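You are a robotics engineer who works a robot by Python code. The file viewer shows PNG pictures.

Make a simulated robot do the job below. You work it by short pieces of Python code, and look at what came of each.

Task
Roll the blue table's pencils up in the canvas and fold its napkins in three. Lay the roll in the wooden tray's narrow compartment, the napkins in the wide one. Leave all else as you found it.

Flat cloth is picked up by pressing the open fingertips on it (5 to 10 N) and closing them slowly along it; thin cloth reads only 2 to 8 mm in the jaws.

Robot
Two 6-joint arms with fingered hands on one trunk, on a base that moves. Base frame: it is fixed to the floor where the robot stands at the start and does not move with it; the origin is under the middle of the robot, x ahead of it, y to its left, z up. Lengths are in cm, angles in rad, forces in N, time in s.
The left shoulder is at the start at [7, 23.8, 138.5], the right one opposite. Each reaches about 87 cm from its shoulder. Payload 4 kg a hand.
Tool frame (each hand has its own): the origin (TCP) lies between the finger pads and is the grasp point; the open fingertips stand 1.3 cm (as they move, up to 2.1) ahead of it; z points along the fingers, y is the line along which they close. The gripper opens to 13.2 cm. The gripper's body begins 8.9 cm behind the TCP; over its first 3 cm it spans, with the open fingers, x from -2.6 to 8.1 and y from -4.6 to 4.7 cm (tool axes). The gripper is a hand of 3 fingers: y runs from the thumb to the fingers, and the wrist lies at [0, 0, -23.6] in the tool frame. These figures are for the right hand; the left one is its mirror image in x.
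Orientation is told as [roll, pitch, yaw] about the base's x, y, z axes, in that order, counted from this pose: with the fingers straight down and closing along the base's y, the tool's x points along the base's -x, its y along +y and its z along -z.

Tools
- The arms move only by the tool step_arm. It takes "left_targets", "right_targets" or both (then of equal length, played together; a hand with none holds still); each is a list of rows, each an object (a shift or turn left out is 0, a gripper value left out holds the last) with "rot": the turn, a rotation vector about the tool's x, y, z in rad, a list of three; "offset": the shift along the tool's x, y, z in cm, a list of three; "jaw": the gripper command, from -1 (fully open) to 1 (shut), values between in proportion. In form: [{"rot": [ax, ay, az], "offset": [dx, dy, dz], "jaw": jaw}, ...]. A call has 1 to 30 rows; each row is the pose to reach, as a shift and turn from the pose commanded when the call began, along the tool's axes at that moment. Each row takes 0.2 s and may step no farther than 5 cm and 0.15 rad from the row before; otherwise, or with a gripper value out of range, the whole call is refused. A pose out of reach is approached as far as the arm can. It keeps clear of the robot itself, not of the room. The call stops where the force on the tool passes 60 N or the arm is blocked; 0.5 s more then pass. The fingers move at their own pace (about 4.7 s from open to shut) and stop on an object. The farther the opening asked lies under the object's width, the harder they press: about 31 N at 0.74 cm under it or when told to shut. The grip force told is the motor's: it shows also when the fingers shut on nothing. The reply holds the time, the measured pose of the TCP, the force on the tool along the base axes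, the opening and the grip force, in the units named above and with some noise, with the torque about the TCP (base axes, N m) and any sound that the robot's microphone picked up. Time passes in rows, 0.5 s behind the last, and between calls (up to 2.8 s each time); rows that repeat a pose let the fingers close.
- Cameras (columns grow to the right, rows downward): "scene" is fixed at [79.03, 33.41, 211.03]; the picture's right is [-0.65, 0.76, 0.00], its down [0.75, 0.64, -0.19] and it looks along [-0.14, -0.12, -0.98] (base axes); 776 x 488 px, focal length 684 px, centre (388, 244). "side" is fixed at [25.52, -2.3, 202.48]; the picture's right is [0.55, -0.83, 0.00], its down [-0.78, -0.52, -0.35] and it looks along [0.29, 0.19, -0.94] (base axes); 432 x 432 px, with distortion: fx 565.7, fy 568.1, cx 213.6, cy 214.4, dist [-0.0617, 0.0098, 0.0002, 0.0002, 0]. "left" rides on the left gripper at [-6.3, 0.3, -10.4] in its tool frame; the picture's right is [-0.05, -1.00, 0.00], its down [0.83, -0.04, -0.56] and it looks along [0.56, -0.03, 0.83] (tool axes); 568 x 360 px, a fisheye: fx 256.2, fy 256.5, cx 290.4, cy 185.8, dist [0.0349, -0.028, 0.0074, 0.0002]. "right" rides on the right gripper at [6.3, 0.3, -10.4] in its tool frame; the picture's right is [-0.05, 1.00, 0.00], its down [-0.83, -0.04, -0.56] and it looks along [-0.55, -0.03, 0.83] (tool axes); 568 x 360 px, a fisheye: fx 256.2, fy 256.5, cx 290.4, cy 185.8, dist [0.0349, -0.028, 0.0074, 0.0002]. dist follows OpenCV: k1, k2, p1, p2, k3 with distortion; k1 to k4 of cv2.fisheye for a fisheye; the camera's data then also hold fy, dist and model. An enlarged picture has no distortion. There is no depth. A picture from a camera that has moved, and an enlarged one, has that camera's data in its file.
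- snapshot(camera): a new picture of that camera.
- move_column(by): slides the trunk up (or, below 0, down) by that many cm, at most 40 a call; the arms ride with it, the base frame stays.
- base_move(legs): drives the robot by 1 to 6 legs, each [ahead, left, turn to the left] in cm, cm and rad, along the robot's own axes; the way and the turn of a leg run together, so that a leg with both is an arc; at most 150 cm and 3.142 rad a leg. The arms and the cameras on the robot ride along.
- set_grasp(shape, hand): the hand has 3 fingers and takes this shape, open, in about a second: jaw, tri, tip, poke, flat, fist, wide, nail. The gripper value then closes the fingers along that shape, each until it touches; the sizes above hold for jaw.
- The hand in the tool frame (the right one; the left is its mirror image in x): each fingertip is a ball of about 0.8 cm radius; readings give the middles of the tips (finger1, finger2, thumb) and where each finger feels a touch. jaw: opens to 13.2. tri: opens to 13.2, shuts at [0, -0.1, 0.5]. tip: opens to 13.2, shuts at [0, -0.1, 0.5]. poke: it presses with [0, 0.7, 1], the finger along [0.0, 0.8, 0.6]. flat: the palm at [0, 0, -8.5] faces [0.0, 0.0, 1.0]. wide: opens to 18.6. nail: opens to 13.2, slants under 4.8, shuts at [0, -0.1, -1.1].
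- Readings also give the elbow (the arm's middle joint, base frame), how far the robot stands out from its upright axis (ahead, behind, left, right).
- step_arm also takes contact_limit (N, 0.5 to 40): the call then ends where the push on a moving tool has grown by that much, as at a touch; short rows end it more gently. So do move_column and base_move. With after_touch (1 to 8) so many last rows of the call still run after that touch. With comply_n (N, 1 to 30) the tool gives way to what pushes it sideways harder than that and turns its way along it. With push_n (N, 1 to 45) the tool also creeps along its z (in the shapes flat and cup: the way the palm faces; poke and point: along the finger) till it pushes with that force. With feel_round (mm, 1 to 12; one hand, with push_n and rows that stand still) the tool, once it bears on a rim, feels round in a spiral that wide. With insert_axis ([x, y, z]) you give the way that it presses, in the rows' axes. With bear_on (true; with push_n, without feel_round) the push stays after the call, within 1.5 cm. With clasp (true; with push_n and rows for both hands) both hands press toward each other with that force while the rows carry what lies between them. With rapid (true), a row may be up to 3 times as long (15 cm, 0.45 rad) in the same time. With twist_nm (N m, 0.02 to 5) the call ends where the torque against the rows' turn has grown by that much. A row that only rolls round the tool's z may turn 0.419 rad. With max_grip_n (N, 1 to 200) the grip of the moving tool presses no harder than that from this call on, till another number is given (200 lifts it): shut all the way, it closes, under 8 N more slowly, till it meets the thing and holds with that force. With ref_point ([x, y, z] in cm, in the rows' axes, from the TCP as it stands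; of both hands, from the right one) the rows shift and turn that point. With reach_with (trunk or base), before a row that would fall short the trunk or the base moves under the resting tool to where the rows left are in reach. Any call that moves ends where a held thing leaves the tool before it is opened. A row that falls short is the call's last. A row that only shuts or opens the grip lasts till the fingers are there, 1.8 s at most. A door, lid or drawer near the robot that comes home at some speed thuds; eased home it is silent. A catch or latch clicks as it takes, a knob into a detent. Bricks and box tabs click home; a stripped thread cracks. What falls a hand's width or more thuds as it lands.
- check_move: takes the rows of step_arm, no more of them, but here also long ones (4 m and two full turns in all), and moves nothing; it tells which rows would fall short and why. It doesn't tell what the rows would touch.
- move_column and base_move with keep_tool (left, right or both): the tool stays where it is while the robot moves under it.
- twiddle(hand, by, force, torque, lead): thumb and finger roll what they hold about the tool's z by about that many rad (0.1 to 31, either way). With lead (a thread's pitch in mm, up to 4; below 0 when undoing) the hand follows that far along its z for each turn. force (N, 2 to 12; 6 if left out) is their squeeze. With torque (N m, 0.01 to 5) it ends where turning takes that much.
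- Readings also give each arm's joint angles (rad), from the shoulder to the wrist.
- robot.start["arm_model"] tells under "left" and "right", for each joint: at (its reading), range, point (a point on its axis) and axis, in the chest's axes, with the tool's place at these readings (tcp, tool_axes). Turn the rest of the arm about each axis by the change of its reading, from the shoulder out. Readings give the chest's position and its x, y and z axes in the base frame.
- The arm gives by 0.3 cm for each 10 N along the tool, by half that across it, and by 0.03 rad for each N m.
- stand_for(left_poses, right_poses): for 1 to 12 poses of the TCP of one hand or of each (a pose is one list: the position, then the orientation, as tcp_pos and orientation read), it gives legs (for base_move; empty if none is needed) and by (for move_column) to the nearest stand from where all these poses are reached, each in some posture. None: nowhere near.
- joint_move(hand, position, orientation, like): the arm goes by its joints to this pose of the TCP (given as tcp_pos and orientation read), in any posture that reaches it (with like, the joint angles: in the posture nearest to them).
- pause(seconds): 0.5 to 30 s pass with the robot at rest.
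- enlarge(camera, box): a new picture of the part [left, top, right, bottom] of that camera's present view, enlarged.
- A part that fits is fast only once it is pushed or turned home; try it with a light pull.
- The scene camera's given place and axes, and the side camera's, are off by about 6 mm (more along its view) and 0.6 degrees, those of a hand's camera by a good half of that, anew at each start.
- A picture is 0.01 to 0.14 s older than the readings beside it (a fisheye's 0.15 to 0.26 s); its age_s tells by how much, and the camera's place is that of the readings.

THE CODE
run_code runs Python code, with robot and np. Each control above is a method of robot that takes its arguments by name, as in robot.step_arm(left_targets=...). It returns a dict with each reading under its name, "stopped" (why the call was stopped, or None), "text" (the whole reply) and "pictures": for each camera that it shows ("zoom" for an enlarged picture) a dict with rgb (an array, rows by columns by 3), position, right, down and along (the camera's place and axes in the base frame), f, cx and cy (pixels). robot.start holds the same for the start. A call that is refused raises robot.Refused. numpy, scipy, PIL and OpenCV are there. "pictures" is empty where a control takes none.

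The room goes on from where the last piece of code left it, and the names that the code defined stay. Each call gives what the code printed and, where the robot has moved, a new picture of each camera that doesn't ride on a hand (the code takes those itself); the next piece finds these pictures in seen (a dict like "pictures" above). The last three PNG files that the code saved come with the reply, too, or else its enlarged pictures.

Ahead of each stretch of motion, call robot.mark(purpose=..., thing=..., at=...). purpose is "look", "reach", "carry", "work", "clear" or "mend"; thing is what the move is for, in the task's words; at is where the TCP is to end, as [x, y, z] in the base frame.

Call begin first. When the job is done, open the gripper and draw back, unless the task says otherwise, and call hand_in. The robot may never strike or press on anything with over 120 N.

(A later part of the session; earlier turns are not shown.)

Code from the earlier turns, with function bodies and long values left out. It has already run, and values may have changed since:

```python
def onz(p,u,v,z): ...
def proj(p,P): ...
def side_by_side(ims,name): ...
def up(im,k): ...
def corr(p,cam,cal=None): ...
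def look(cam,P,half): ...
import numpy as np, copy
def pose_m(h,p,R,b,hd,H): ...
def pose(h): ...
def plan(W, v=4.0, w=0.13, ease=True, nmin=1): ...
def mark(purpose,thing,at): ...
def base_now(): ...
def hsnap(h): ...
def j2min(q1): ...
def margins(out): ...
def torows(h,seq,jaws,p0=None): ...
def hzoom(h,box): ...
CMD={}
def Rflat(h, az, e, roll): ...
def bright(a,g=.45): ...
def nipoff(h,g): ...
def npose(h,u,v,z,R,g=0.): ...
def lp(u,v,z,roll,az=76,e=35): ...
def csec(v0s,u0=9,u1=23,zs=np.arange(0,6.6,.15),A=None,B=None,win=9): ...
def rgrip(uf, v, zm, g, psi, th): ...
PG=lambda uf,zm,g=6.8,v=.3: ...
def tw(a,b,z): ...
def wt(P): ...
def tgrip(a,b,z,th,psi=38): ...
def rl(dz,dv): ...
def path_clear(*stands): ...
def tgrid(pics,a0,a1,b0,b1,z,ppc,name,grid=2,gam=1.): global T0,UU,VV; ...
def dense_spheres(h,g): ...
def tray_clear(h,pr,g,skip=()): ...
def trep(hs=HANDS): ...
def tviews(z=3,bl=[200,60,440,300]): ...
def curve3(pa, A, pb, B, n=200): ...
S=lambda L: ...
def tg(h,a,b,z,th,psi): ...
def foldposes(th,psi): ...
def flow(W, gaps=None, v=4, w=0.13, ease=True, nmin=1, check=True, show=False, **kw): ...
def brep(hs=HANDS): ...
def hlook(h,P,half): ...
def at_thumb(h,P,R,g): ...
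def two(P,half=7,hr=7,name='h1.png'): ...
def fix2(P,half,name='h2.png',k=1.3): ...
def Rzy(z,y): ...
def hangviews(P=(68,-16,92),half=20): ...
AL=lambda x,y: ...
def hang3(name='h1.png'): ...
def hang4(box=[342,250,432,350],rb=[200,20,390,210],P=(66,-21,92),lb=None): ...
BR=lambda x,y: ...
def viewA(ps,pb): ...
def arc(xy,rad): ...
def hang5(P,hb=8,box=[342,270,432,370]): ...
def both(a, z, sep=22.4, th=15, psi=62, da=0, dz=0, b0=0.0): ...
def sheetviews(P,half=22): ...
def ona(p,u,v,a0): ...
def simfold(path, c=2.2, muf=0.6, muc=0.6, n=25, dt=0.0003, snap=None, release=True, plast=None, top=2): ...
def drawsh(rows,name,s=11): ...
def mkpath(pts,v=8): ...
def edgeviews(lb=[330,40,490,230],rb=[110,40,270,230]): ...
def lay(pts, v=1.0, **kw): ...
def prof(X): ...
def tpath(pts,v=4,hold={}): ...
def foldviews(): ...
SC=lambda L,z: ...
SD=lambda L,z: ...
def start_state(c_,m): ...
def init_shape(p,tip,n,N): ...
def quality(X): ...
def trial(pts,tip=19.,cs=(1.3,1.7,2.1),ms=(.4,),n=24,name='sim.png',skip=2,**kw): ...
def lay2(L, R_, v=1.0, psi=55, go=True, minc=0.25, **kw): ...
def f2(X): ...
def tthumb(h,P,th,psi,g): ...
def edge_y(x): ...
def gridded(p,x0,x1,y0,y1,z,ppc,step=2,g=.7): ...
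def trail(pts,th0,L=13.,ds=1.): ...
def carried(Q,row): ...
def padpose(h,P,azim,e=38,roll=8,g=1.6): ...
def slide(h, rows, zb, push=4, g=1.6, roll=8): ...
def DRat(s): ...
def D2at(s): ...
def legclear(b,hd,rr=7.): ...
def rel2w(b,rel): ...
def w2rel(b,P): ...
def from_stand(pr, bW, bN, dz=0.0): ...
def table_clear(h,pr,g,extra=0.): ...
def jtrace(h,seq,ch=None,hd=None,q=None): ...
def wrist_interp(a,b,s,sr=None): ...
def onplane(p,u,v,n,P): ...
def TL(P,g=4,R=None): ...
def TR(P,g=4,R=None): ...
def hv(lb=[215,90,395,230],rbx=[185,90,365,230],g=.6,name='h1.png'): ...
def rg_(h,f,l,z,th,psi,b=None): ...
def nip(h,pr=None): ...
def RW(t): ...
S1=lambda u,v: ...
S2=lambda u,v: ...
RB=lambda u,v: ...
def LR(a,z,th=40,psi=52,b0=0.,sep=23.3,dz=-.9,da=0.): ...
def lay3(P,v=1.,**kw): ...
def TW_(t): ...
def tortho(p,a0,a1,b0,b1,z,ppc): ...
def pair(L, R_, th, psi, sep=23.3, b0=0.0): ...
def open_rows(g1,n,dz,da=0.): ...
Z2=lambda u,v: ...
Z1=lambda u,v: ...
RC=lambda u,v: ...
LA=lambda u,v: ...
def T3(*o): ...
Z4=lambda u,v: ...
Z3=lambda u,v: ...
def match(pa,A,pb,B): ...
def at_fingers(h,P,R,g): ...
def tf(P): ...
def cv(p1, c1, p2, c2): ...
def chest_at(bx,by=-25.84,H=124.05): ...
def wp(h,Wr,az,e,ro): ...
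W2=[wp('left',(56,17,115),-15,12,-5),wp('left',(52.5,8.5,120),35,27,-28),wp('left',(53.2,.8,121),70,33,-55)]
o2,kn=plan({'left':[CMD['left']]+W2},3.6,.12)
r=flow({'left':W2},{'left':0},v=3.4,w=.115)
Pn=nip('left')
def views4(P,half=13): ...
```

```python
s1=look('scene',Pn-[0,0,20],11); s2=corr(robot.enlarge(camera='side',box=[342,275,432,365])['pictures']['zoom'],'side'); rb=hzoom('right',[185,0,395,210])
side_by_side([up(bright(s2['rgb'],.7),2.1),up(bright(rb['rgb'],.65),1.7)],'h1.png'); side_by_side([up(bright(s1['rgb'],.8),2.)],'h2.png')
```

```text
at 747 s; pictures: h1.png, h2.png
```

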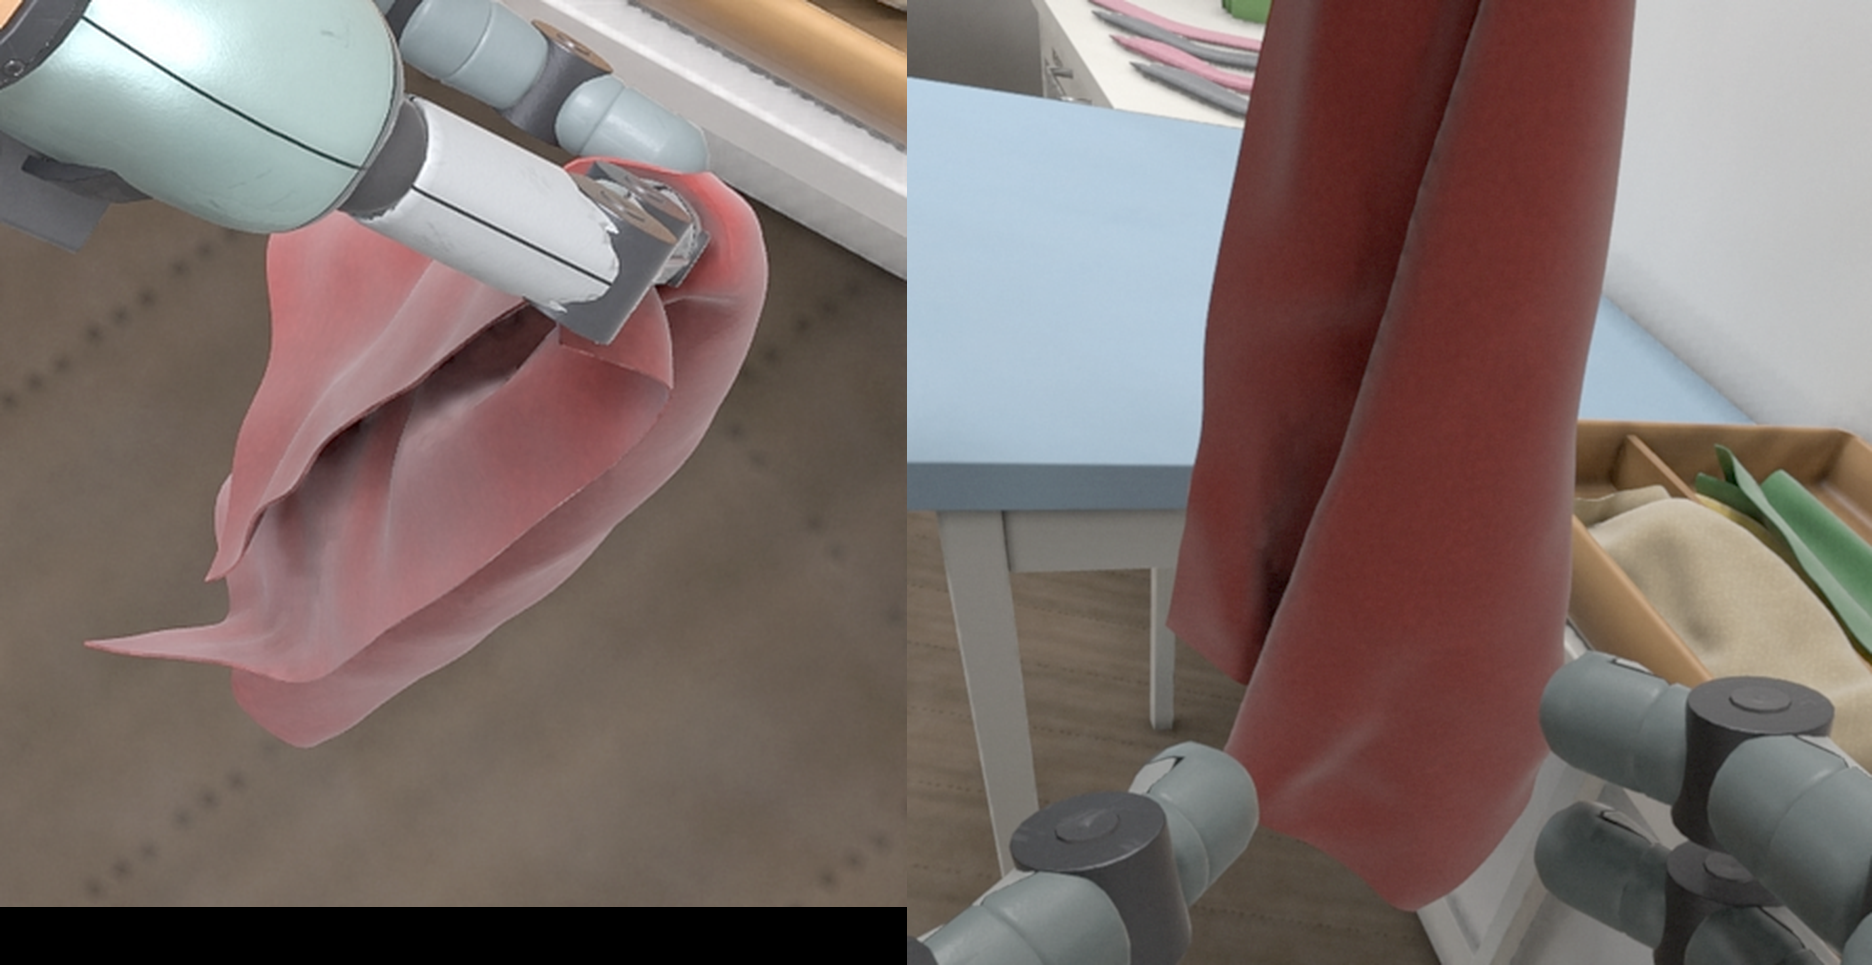

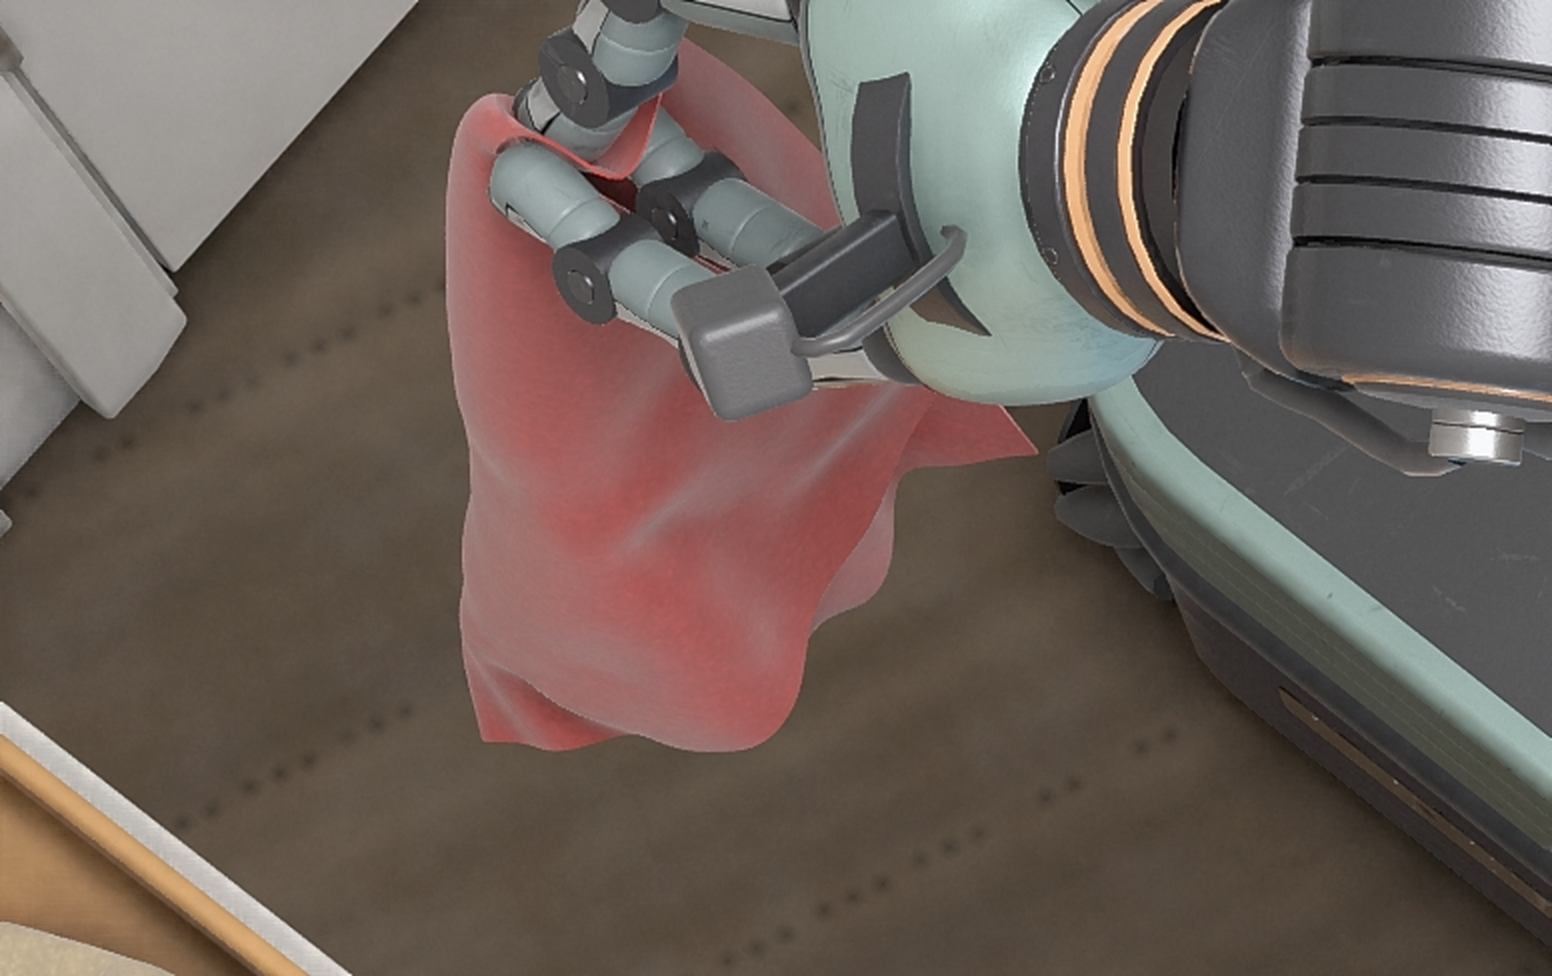

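```python
def S2(u,v): return (s2,u/2.1,v/2.1)
def RB(u,v): return (rb,(u-907)/1.7,v/1.7)
def S1(u,v): return (s1,u/2.,v/2.)
print('R1',T3(S2(205,580),RB(1168,625)))
print('R3',T3(S2(84,643),S1(1038,455)))
print('alt',T3(S2(84,643),RB(1168,625)),T3(S2(205,580),S1(1038,455)))
print('bottom',T3(S2(305,746),RB(1412,910)))
print(Pn)
for zz in (74,76,78,80): print(zz,onz(s1,483/2,741/2,zz).round(1), proj(s2,onz(s1,483/2,741/2,zz))[0]*2.1, proj(rb,onz(s1,483/2,741/2,zz))[0]*1.7+[907,0])
A=np.array([(205,580),(225,578),(250,535),(270,505),(300,483),(322,447),(370,410),(430,372),(480,332),(525,303)])/2.1
B=np.array([(1168-907,625),(1185-907,540),(1203-907,420),(1205-907,340),(1225-907,210),(1250-907,80),(1266-907,0)])/1.7
print(match(s2,A,rb,B))
```

```text
R1 ([55.45, -17.89, 85.31], [1.24, 1.24])
R3 ([54.6, -16.62, 83.64], [0.02, 0.02])
alt ([54.51, -16.59, 84.02], [0.01, 0.01]) ([55.71, -16.64, 86.59], [1.27, 1.27])
bottom ([60.15, -23.7, 75.23], [2.78, 2.78])
[ 60.247 -18.114 107.761]
74 [ 67.3 -25.8  74. ] [604.729 457.052] [1512.505  949.412]
76 [ 67.5 -24.9  76. ] [601.259 414.933] [1522.449  903.796]
78 [ 67.6 -24.1  78. ] [597.698 371.695] [1532.907  855.822]
80 [ 67.8 -23.2  80. ] [594.04  327.293] [1543.921  805.302]
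[[55.2, -17.2, 90.9, 0.0], [55.2, -17.4, 92.0, 0.0], [55.4, -17.0, 95.0, 0.0], [55.7, -16.8, 96.5, 0.01], [55.9, -16.9, 98.2, 0.0], [56.2, -16.7, 99.8, 0.0], [56.7, -16.9, 100.5, 0.41], [57.2, -17.3, 100.8, 1.04], [57.7, -17.5, 101.0, 1.62], [58.0, -17.8, 101.2, 2.09]]
at 747 s; pictures: none, as the robot has not moved
```

```python
print([(q1,round(float(j2min(q1)),2)) for q1 in np.arange(-.8,1.9,.2).round(1)])
b=base_now(); H=124.05
# right hand: the largest y
for az,e in [(90,0),(80,0),(70,0),(80,-25),(70,-25),(60,-25),(50,-25),(40,-25)]:
    row=[]
    for x,zz in [(55,95),(55,85),(55,78),(62,95),(62,85),(68,95),(68,85),(75,100)]:
        ys=[y for y in np.arange(-40,0,.5) if pose_m('right',(x,y,zz),Rflat('right',az,e,0),b[:2],b[2],H)>.02]
        row.append(max(ys) if ys else None)
    print('R',az,e,row)
for az,e in [(90,0),(90,20),(80,20),(70,33),(60,20),(50,20),(70,0),(50,0)]:
    row=[]
    for x,zz in [(55,108),(60,108),(66,108),(72,108),(60,100),(66,100),(66,118),(74,122)]:
        ys=[y for y in np.arange(-45,0,.5) if pose_m('left',(x,y,zz),Rflat('left',az,e,0),b[:2],b[2],H)>.02]
        row.append(min(ys) if ys else None)
    print('L',az,e,row)
```

```text
[(np.float64(-0.8), -0.16), (np.float64(-0.6), -0.16), (np.float64(-0.4), -0.16), (np.float64(-0.2), -0.16), (np.float64(-0.0), -0.16), (np.float64(0.2), -0.16), (np.float64(0.4), -0.18), (np.float64(0.6), -0.23), (np.float64(0.8), -0.28), (np.float64(1.0), -0.3), (np.float64(1.2), -0.33), (np.float64(1.4), -0.35), (np.float64(1.6), -0.35), (np.float64(1.8), -0.35)]
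R 90 0 [np.float64(-22.0), np.float64(-20.5), np.float64(-19.0), np.float64(-21.0), np.float64(-19.5), np.float64(-19.5), np.float64(-17.0), np.float64(-15.0)]
R 80 0 [np.float64(-23.0), np.float64(-21.5), np.float64(-20.0), np.float64(-22.0), np.float64(-20.5), np.float64(-21.0), np.float64(-19.5), np.float64(-18.5)]
R 70 0 [np.float64(-24.5), np.float64(-23.0), np.float64(-22.0), np.float64(-23.5), np.float64(-22.0), np.float64(-22.5), np.float64(-21.0), np.float64(-22.0)]
R 80 -25 [np.float64(-23.5), np.float64(-21.5), np.float64(-20.0), np.float64(-22.5), np.float64(-20.5), np.float64(-21.5), np.float64(-17.5), np.float64(-18.5)]
R 70 -25 [np.float64(-25.0), np.float64(-23.0), np.float64(-21.5), np.float64(-24.0), np.float64(-22.0), np.float64(-23.0), np.float64(-21.0), np.float64(-22.0)]
R 60 -25 [np.float64(-27.0), np.float64(-25.0), np.float64(-23.5), np.float64(-26.0), np.float64(-24.0), np.float64(-25.5), np.float64(-23.5), np.float64(-25.0)]
R 50 -25 [np.float64(-29.5), np.float64(-27.5), np.float64(-26.0), np.float64(-28.5), np.float64(-27.0), np.float64(-28.0), np.float64(-26.0), np.float64(-27.5)]
R 40 -25 [np.float64(-32.5), np.float64(-30.5), np.float64(-28.5), np.float64(-31.5), np.float64(-29.5), np.float64(-31.0), np.float64(-29.0), np.float64(-30.5)]
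L 90 0 [np.float64(-27.5), np.float64(-28.5), np.float64(-30.0), np.float64(-33.0), np.float64(-29.0), np.float64(-30.0), np.float64(-30.5), np.float64(-35.0)]
L 90 20 [np.float64(-26.0), np.float64(-27.0), np.float64(-29.0), np.float64(-32.0), np.float64(-27.0), np.float64(-28.5), np.float64(-30.5), np.float64(-34.5)]
L 80 20 [np.float64(-25.0), np.float64(-25.5), np.float64(-27.0), np.float64(-29.5), np.float64(-26.0), np.float64(-27.0), np.float64(-28.5), np.float64(-32.5)]
L 70 33 [np.float64(-21.0), np.float64(-22.0), np.float64(-23.5), np.float64(-25.5), np.float64(-22.5), np.float64(-23.0), np.float64(-20.0), np.float64(-28.5)]
L 60 20 [np.float64(-22.0), np.float64(-22.5), np.float64(-23.0), np.float64(-24.0), np.float64(-22.5), np.float64(-23.5), np.float64(-23.5), np.float64(-26.5)]
L 50 20 [None, np.float64(-20.0), np.float64(-20.5), np.float64(-21.0), np.float64(-20.5), np.float64(-21.0), np.float64(-21.0), np.float64(-23.5)]
L 70 0 [np.float64(-25.5), np.float64(-26.0), np.float64(-26.5), np.float64(-28.0), np.float64(-26.5), np.float64(-27.5), np.float64(-26.5), np.float64(-29.5)]
L 50 0 [np.float64(-21.0), np.float64(-21.5), np.float64(-22.0), np.float64(-22.5), np.float64(-22.0), np.float64(-22.5), np.float64(-21.5), np.float64(-23.0)]
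at 747 s; pictures: none, as the robot has not moved
```

```python
for zz in (85,86,87): print(zz,onz(s2,205/2.1,580/2.1,zz).round(2),np.linalg.norm(onz(s2,205/2.1,580/2.1,zz)-Pn).round(1))
A=np.array([(84,643),(170,657),(260,668),(330,675),(400,622),(480,562),(560,505),(630,448),(673,388)])/2.1
B=np.array([(1168-907,625),(1185-907,540),(1203-907,420),(1205-907,340),(1225-907,210),(1250-907,80),(1266-907,0)])/1.7
print('R3 edge',match(s2,A,rb,B))
def ylim(h,x,zz,az,e,H=124.05,mm=.04):
    ys=[y for y in np.arange(-45,0,.25) if pose_m(h,(x,y,zz),Rflat(h,az,e,0),b[:2],b[2],H)>mm]
    return (max(ys) if h=='right' else min(ys)) if ys else None
for x in (80,86,92):
    print('x',x,'left z121',[(az,e,ylim('left',x,121,az,e)) for az in (30,45,60) for e in (0,15)])
    print('   right z100',[(az,e,ylim('right',x-3.7,100,az,e)) for az in (30,45,60) for e in (0,-20)])
```

```text
85 [ 56.82 -17.96  85.  ] 23.0
86 [ 56.55 -17.83  86.  ] 22.1
87 [ 56.29 -17.7   87.  ] 21.1
R3 edge [[54.5, -16.6, 84.0, 0.01], [54.6, -17.9, 86.8, 0.0], [54.6, -19.1, 89.8, 0.0], [54.6, -19.9, 92.2, 0.0], [54.9, -19.8, 97.0, 0.01], [55.6, -19.9, 100.8, 0.07], [56.3, -20.3, 101.1, 0.94], [57.0, -20.7, 101.4, 1.75], [57.6, -20.6, 101.6, 2.41]]
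x 80 left z121 [(30, 0, np.float64(-16.5)), (30, 15, np.float64(-17.25)), (45, 0, np.float64(-22.5)), (45, 15, np.float64(-23.25)), (60, 0, np.float64(-28.25)), (60, 15, np.float64(-28.5))]
   right z100 [(30, 0, np.float64(-34.75)), (30, -20, np.float64(-34.5)), (45, 0, np.float64(-29.25)), (45, -20, np.float64(-29.25)), (60, 0, np.float64(-24.75)), (60, -20, np.float64(-25.0))]
x 86 left z121 [(30, 0, np.float64(-18.5)), (30, 15, np.float64(-19.25)), (45, 0, np.float64(-25.0)), (45, 15, np.float64(-25.5)), (60, 0, np.float64(-31.25)), (60, 15, np.float64(-31.25))]
   right z100 [(30, 0, np.float64(-33.75)), (30, -20, np.float64(-33.5)), (45, 0, np.float64(-28.25)), (45, -20, np.float64(-28.25)), (60, 0, np.float64(-22.5)), (60, -20, np.float64(-22.25))]
x 92 left z121 [(30, 0, np.float64(-21.25)), (30, 15, np.float64(-21.75)), (45, 0, np.float64(-28.0)), (45, 15, np.float64(-28.5)), (60, 0, np.float64(-34.75)), (60, 15, np.float64(-35.5))]
   right z100 [(30, 0, np.float64(-32.25)), (30, -20, np.float64(-31.5)), (45, 0, np.float64(-25.5)), (45, -20, np.float64(-24.5)), (60, 0, np.float64(-17.5)), (60, -20, np.float64(-15.0))]
at 747 s; pictures: none, as the robot has not moved
```

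```python
W3=[(np.array([61.,-17.6,107]),Rflat('left',64,41,-10)),(np.array([61.5,-18.5,107]),Rflat('left',66,40,35)),(np.array([61.5,-21.3,108]),Rflat('left',75,30,82))]
o3,kn=plan({'left':[CMD['left']]+W3},3,.14); print(len(o3['left']),margins(o3))
q=jtrace('left',o3['left'][::2]+o3['left'][-1:])
print(robot.check_move(left_targets=torows('left',o3['left'],[1]*len(o3['left']),CMD['left']))['text'])
```

```text
19 {'left': (0.0, 4, 1.48, [0.3, 0.01, 0.0, 2.29, 1.1, -1.89, -0.42])}
[ 60.1 -17.8 108. ] [ 0.28  0.22  0.    2.39  1.18 -1.81  2.06] 0.02
[ 60.5 -17.6 107.4] [ 0.3   0.14  0.    2.39  1.09 -1.92  1.77] 0.0
[ 60.9 -17.6 107. ] [ 0.32  0.05  0.    2.4   0.97 -2.01  1.47] 0.33
[ 61.1 -17.6 107. ] [ 0.33  0.02  0.    2.4   0.92 -2.01  1.17] 1.24
[ 61.4 -17.9 107. ] [ 0.33  0.01  0.    2.39  0.92 -2.01  0.89] 1.13
[ 61.5 -18.3 107. ] [ 0.33 -0.01  0.    2.37  0.9  -2.01  0.6 ] 1.39
[ 61.5 -18.8 107. ] [ 0.31  0.01  0.    2.37  0.95 -2.    0.33] 0.0
[ 61.5 -19.6 107.3] [ 0.29  0.03  0.    2.35  1.01 -1.93  0.06] 0.0
[ 61.5 -20.5 107.7] [ 0.29  0.03  0.    2.32  1.07 -1.89 -0.21] 0.0
[ 61.5 -21.3 108. ] [ 0.3   0.01  0.    2.29  1.1  -1.89 -0.42] 0.0
[ 61.5 -21.3 108. ] [ 0.3   0.01  0.    2.29  1.1  -1.89 -0.42] 0.0
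left hand would fall short: row 6, 7, 8, 9, 10, 11, 12 (row 6: joint 5 at its end (1 is at the shoulder); short by 0.2 cm and 0.14 rad; another posture of the arm reaches the last pose; with reach_with the robot looks for a place from which the rows are in reach)
left fingertips at the last pose, as now bent (base frame): [[60.8, -22.4, 108.1], [62.9, -21.4, 107.7], [61.6, -21.4, 107.5]]
at 750 s; pictures: scene, side
```

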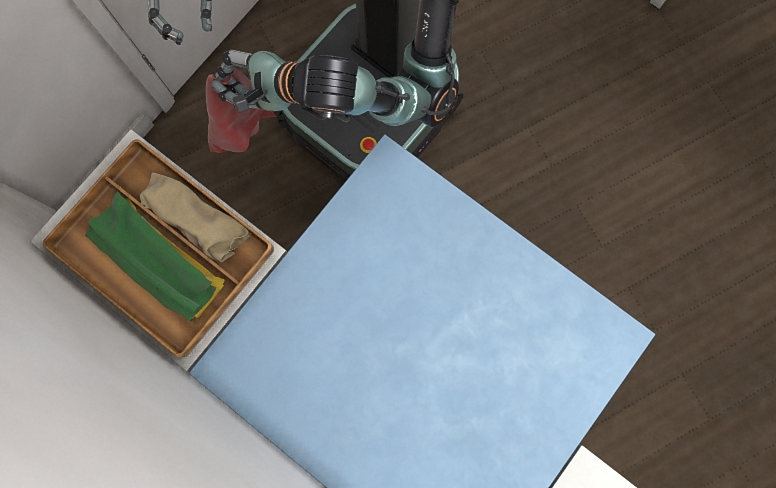

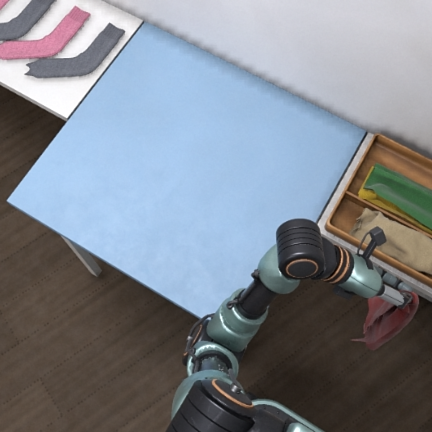

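```python
W3=[(np.array([61.,-18.8,108]),Rflat('left',70,33,10)),(np.array([61.5,-21.3,108]),Rflat('left',75,28,82))]
o3,kn=plan({'left':[CMD['left']]+W3},3,.14); print(len(o3['left']),margins(o3))
ck=robot.check_move(left_targets=torows('left',o3['left'],[1]*len(o3['left']),CMD['left']))['text']; print(ck)
if 'fall short' not in ck:
    mark('carry','red napkin',W3[-1][0])
    r=flow({'left':W3},{'left':0},v=3,w=.14); print(r['left_fingertips'])
```

```text
19 {'left': (0.12, 0, 0.02, [0.28, 0.04, 0.0, 2.29, 1.14, -1.83, -0.43])}
every row is in reach
left fingertips at the last pose, as now bent (base frame): [[60.8, -22.4, 108.2], [62.9, -21.4, 107.7], [61.6, -21.4, 107.5]]
19 rows {'left': (0.12, 0, 0.02)}
left None tcp [61.68, -21.34, 107.89] gap 0.0 grip 31.0 tips [[60.8, -22.4, 108.1], [63.0, -21.4, 107.7], [61.7, -21.5, 107.5]] F [-0.9, -0.6, -0.2]
[[-1.16, 0.39, 0.59], [1.19, 0.21, 0.46], [0.02, -0.27, 0.27]]
at 757 s; pictures: scene, side
```

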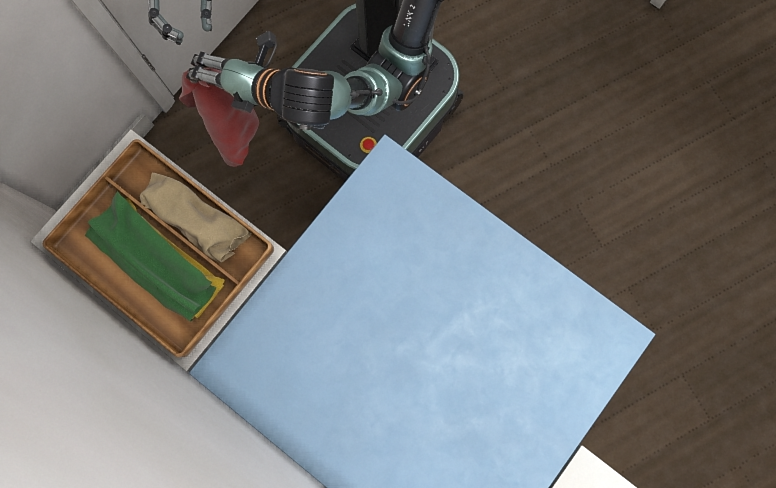

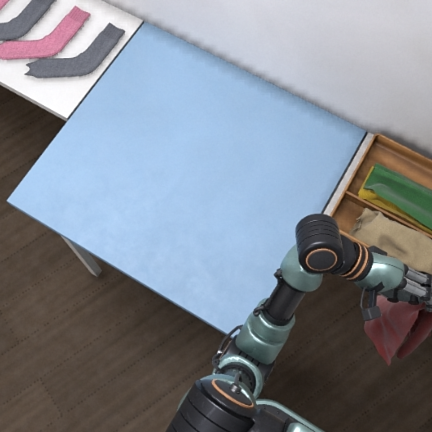

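```python
Pn=nip('left')
def hang3(P=None,sb=[342,280,432,370],rbx=[185,0,395,210],half=11):
    global s1,s2,rb
    s1=look('scene',Pn-[0,0,20] if P is None else np.array(P,float),half); s2=corr(robot.enlarge(camera='side',box=sb)['pictures']['zoom'],'side'); rb=hzoom('right',rbx)
    side_by_side([up(bright(s2['rgb'],.7),2.1),up(bright(rb['rgb'],.65),1.7)],'h1.png'); side_by_side([up(bright(s1['rgb'],.8),2.)],'h2.png')
hang3()
```

```text
at 760 s; pictures: h1.png, h2.png
```

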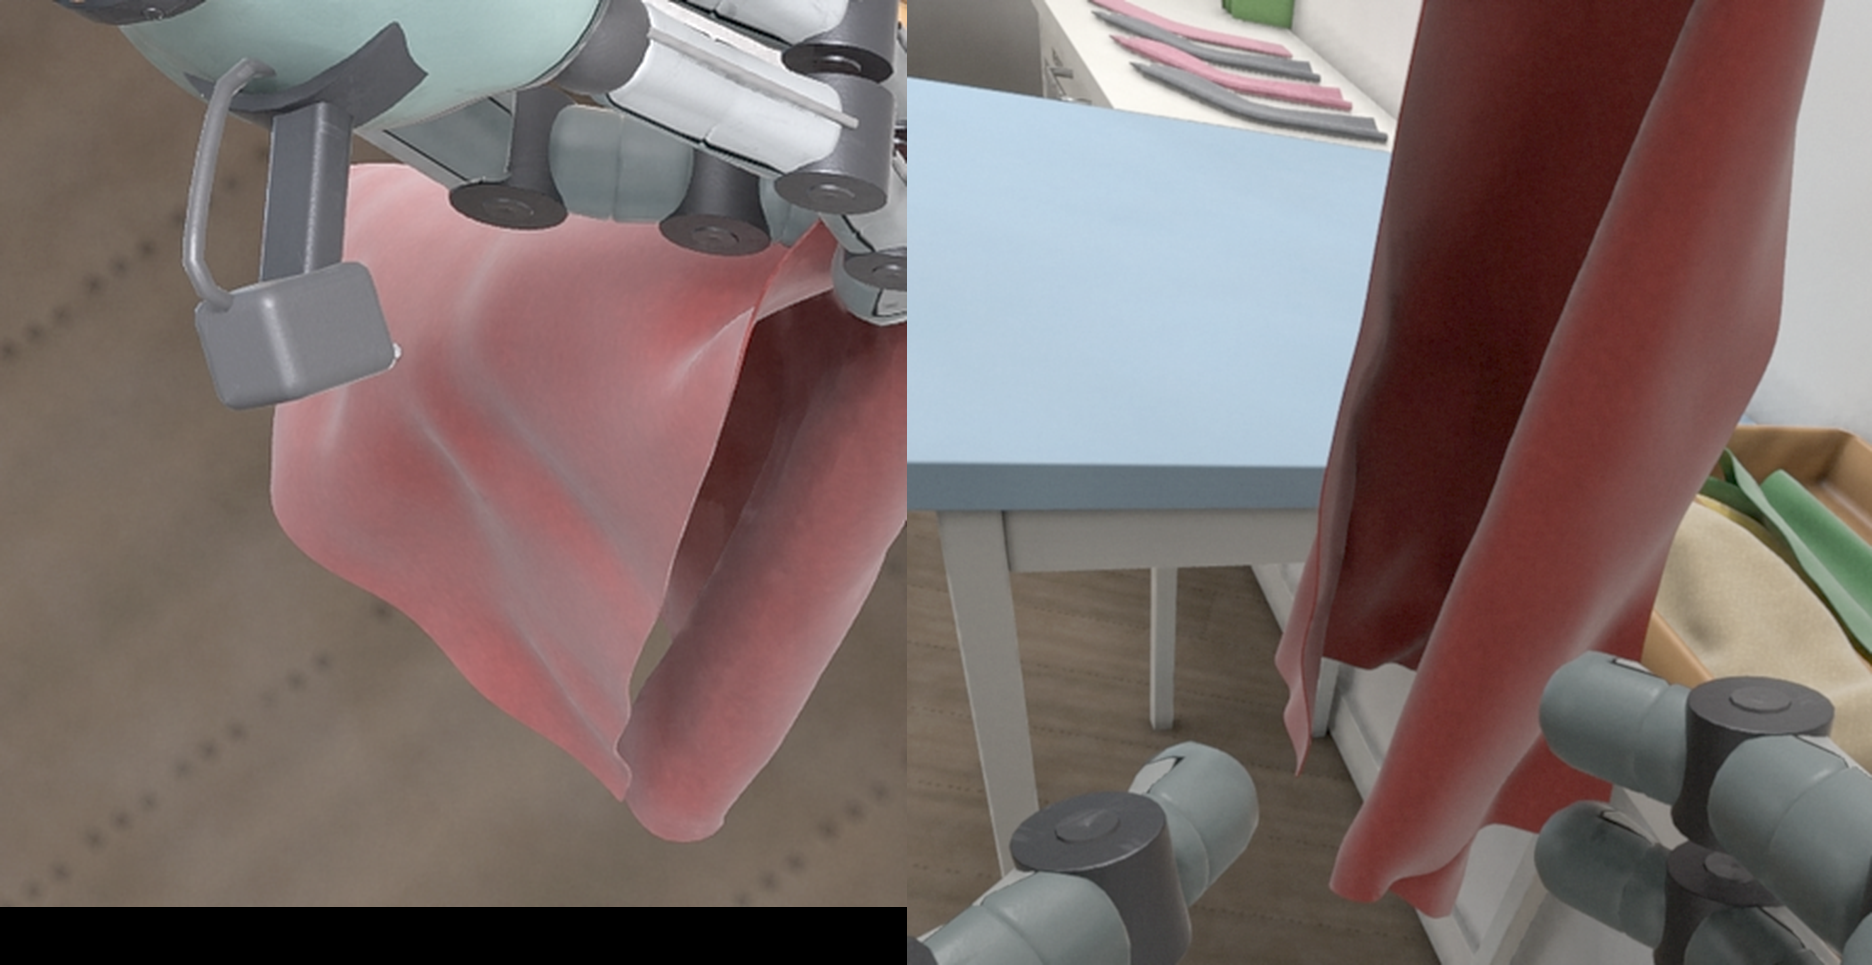

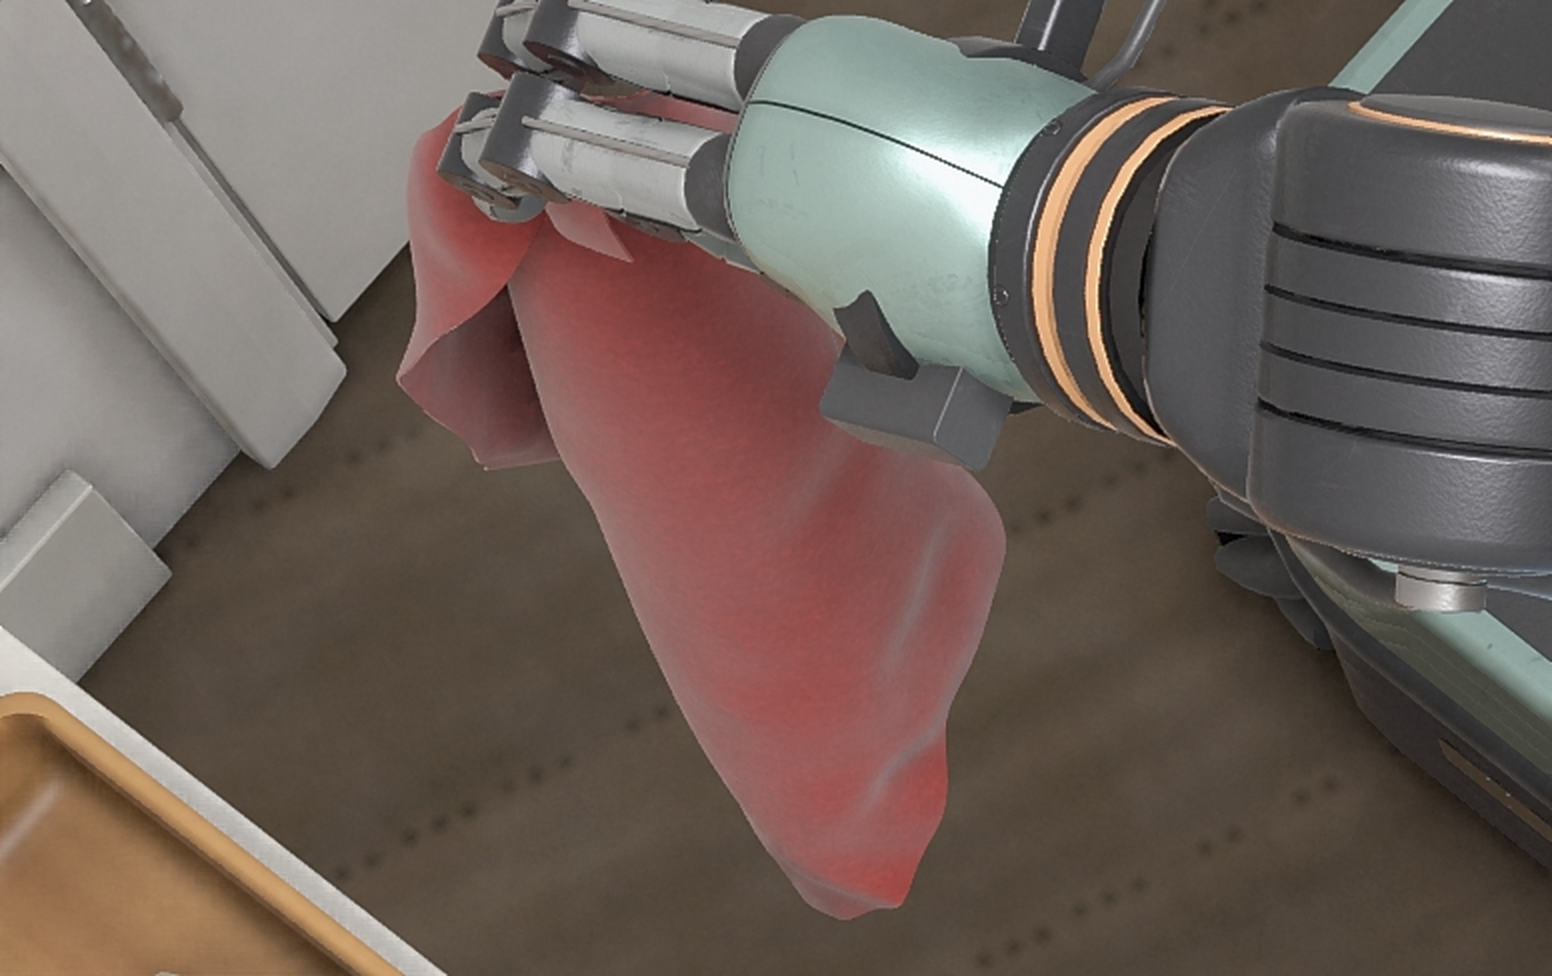

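```python
print('R1',T3(S2(622,800),RB(1297,775)))
hang3(sb=[372,315,432,375],rbx=[230,90,340,200])
```

```text
R1 ([55.97, -27.25, 87.14], [0.11, 0.11])
at 763 s; pictures: h1.png, h2.png
```

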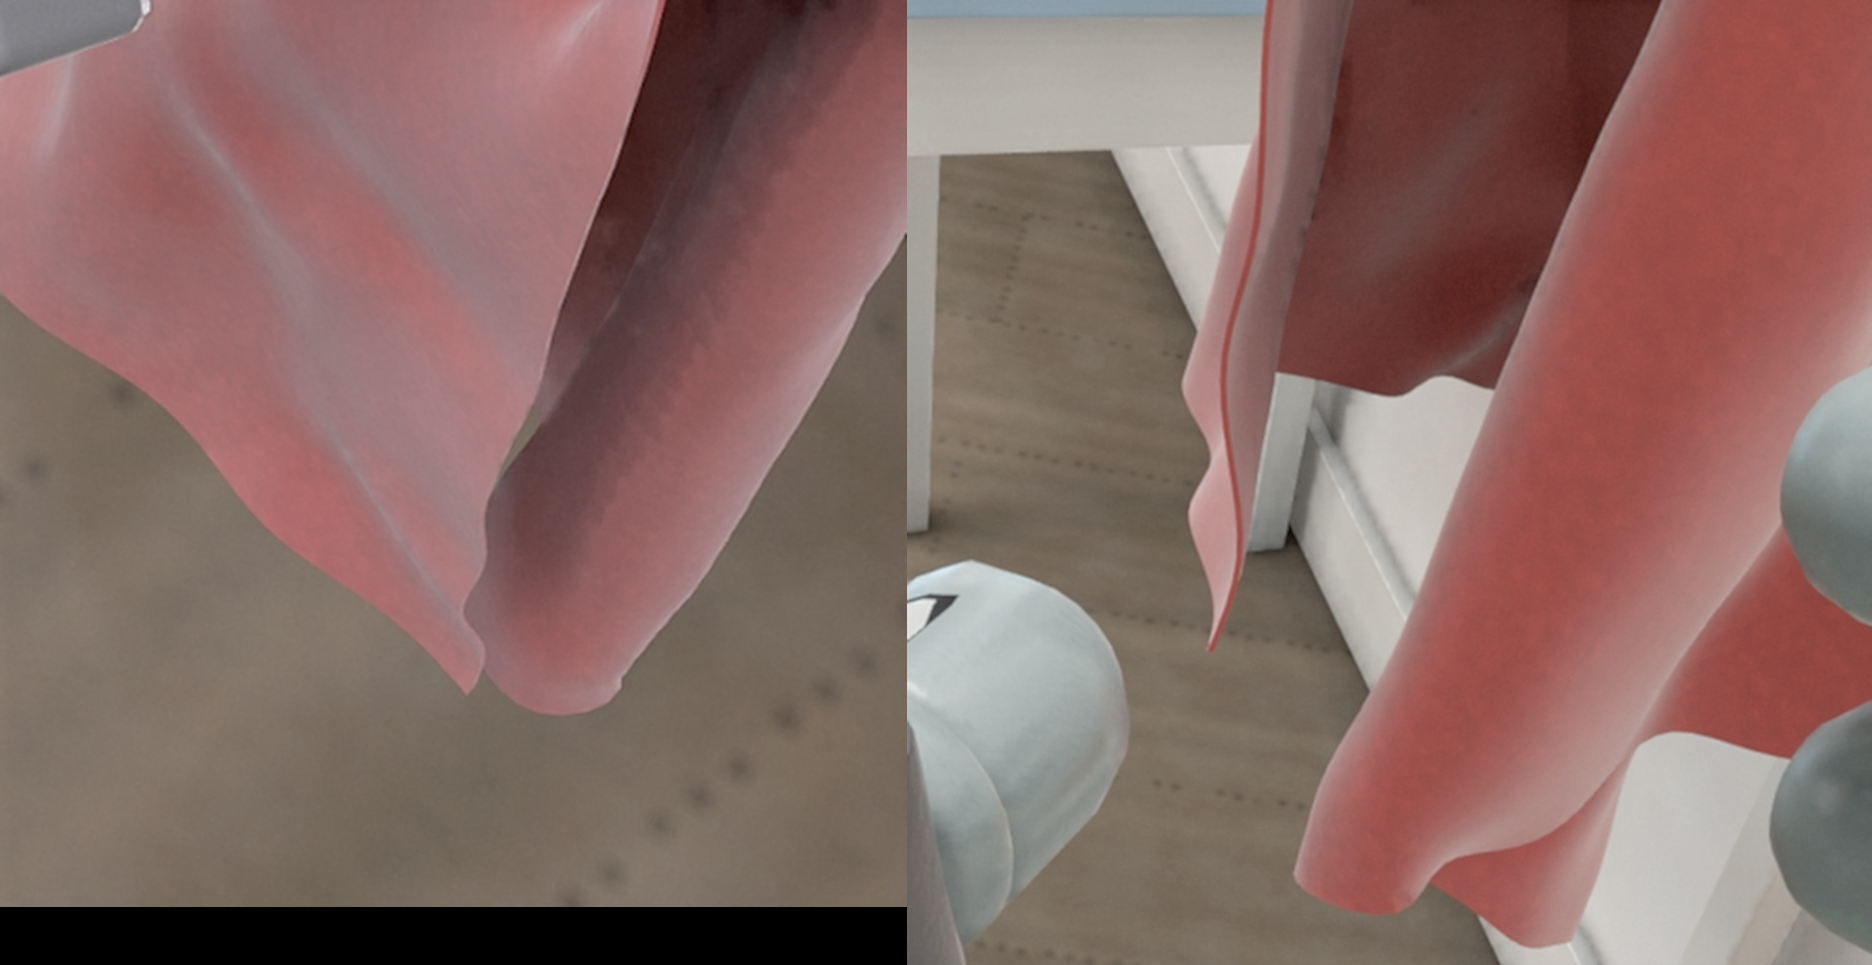

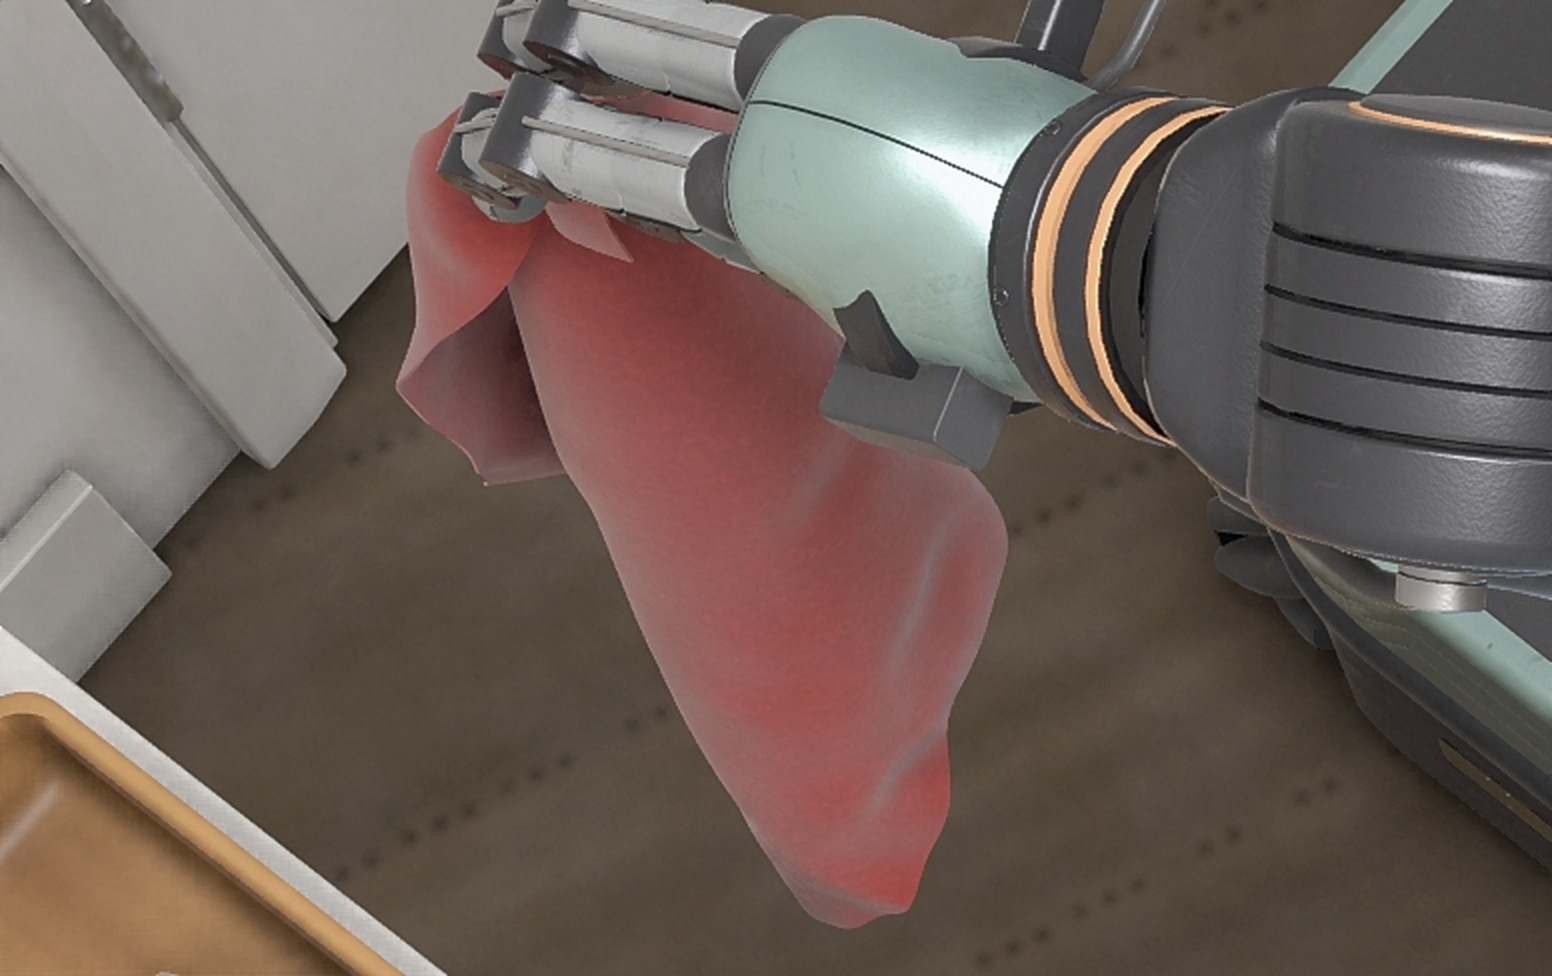

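```python
print('R1',T3(S2(468,694),RB(1211,651)))
def SS(L): return np.array(L,float)/2.1
def RRb(L): return (np.array(L,float)-[907,0])/1.7
rimS=SS([(468,694),(482,670),(481,640),(464,612),(483,570),(486,515),(505,460),(535,400),(555,325),(590,225),(625,125),(660,0)])
rimR=RRb([(1211,651),(1228,610),(1241,560),(1236,500),(1224,410),(1227,340),(1250,255),(1262,150),(1270,0)])
print('rim',match(rb,rimR,s2,rimS))
botS=SS([(468,694),(430,650),(370,600),(300,550),(250,505),(200,445),(150,392),(80,350),(0,295)])
botR=RRb([(1211,651),(1211,610),(1198,560),(1189,515),(1200,480),(1211,455),(1197,425),(1183,385)])
print('bottom',match(rb,botR,s2,botS))
print('pleat',T3(S2(555,715),RB(1360,912)),T3(S2(487,660),RB(1296,876)))
plS=SS([(487,660),(470,610),(486,515),(540,420),(620,290),(700,150)]); plR=RRb([(1296,876),(1330,770),(1400,640),(1460,480),(1530,310),(1600,130)])
print('pleat left',match(rb,plR,s2,plS))
plS=SS([(620,680),(690,595),(760,480),(830,360),(905,235)])
print('pleat right',match(rb,plR,s2,plS))
print(pose('right'))
```

```text
R1 ([55.81, -27.28, 86.95], [0.01, 0.01])
rim [[55.8, -27.3, 86.9, 0.01], [56.0, -27.2, 87.5, 0.01], [56.1, -27.0, 88.0, 0.01], [56.0, -26.8, 88.7, 0.01], [55.8, -26.5, 89.7, 0.0], [55.9, -26.1, 90.3, 0.01], [56.1, -25.8, 91.2, 0.01], [56.1, -25.6, 92.2, 0.01], [56.1, -25.1, 93.5, 0.0]]
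bottom [[55.8, -27.3, 86.9, 0.01], [55.8, -27.0, 87.3, 0.0], [55.6, -26.9, 88.0, 0.0], [55.5, -26.8, 88.5, 0.0], [56.7, -23.6, 86.2, 0.0], [57.1, -22.8, 85.9, 0.0], [56.8, -23.1, 86.6, 0.0], [56.5, -23.2, 87.4, 0.0]]
pleat ([57.24, -29.09, 84.1], [0.26, 0.26]) ([57.19, -28.01, 83.57], [0.08, 0.08])
pleat left [[57.2, -28.0, 83.6, 0.08], [57.6, -27.2, 84.6, 0.0], [58.5, -26.6, 86.1, 0.0], [58.9, -26.2, 88.2, 0.01], [59.4, -25.8, 90.3, 0.0], [59.8, -25.5, 92.3, 0.01]]
pleat right [[57.0, -29.2, 85.3, 0.53], [57.0, -28.9, 86.7, 0.22], [57.3, -28.7, 88.4, 0.01], [57.7, -28.4, 90.3, 0.0], [58.1, -28.1, 92.1, 0.01], [58.5, -27.7, 93.8, 0.01]]
(array([ 54.34, -35.57,  94.61]), array([[-0.144,  0.92 ,  0.364],
       [ 0.33 , -0.303,  0.894],
       [ 0.933,  0.249, -0.26 ]]))
at 763 s; pictures: none, as the robot has not moved
```

```python
PG=np.array([56.25,-25.35,88.2]); RR_=Rflat('right',61,-14,0)
G_=(PG-RR_[:,2]*.45,RR_)
pre=(G_[0]-RR_[:,2]*4.3,RR_)
mid=(np.array([52.6,-33.8,88.6]),Rflat('right',63,-6,4))
o,kn=plan({'right':[CMD['right'],mid,pre,G_]},2.2,.1); print(margins(o))
mark('reach','red napkin',G_[0])
r=flow({'right':[mid,pre]},{'right':lambda N,kn:np.interp(np.arange(1,N+1),[0,N-2],[4,2.2])},v=2.0,w=.09)
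```

```text
{'right': (0.04, 9, 0.02, [-0.42, -0.12, 0.0, 1.72, 1.86, -1.17, -0.42])}
9 rows {'right': (0.16, 8, 0.0)}
right None tcp [54.11, -29.35, 86.99] gap 2.13 grip 0.0 tips [[55.8, -30.2, 88.3], [56.2, -29.6, 86.0], [52.6, -28.1, 87.1]] F [-0.8, 0.6, -0.4]
at 765 s; pictures: scene, side
```

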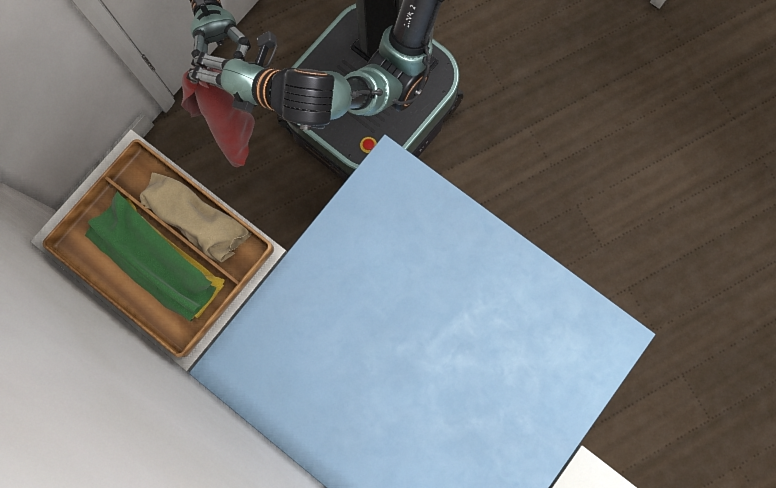

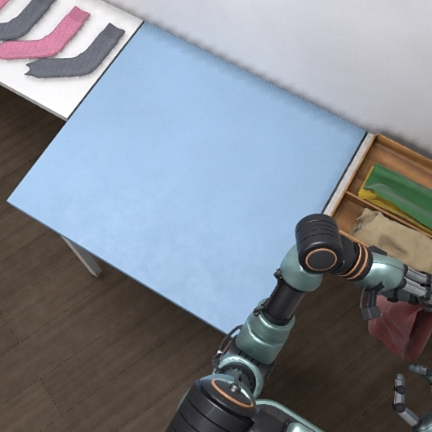

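```python
hang3(sb=[372,315,432,375],rbx=[225,95,355,225])
```

```text
at 766 s; pictures: h1.png, h2.png
```

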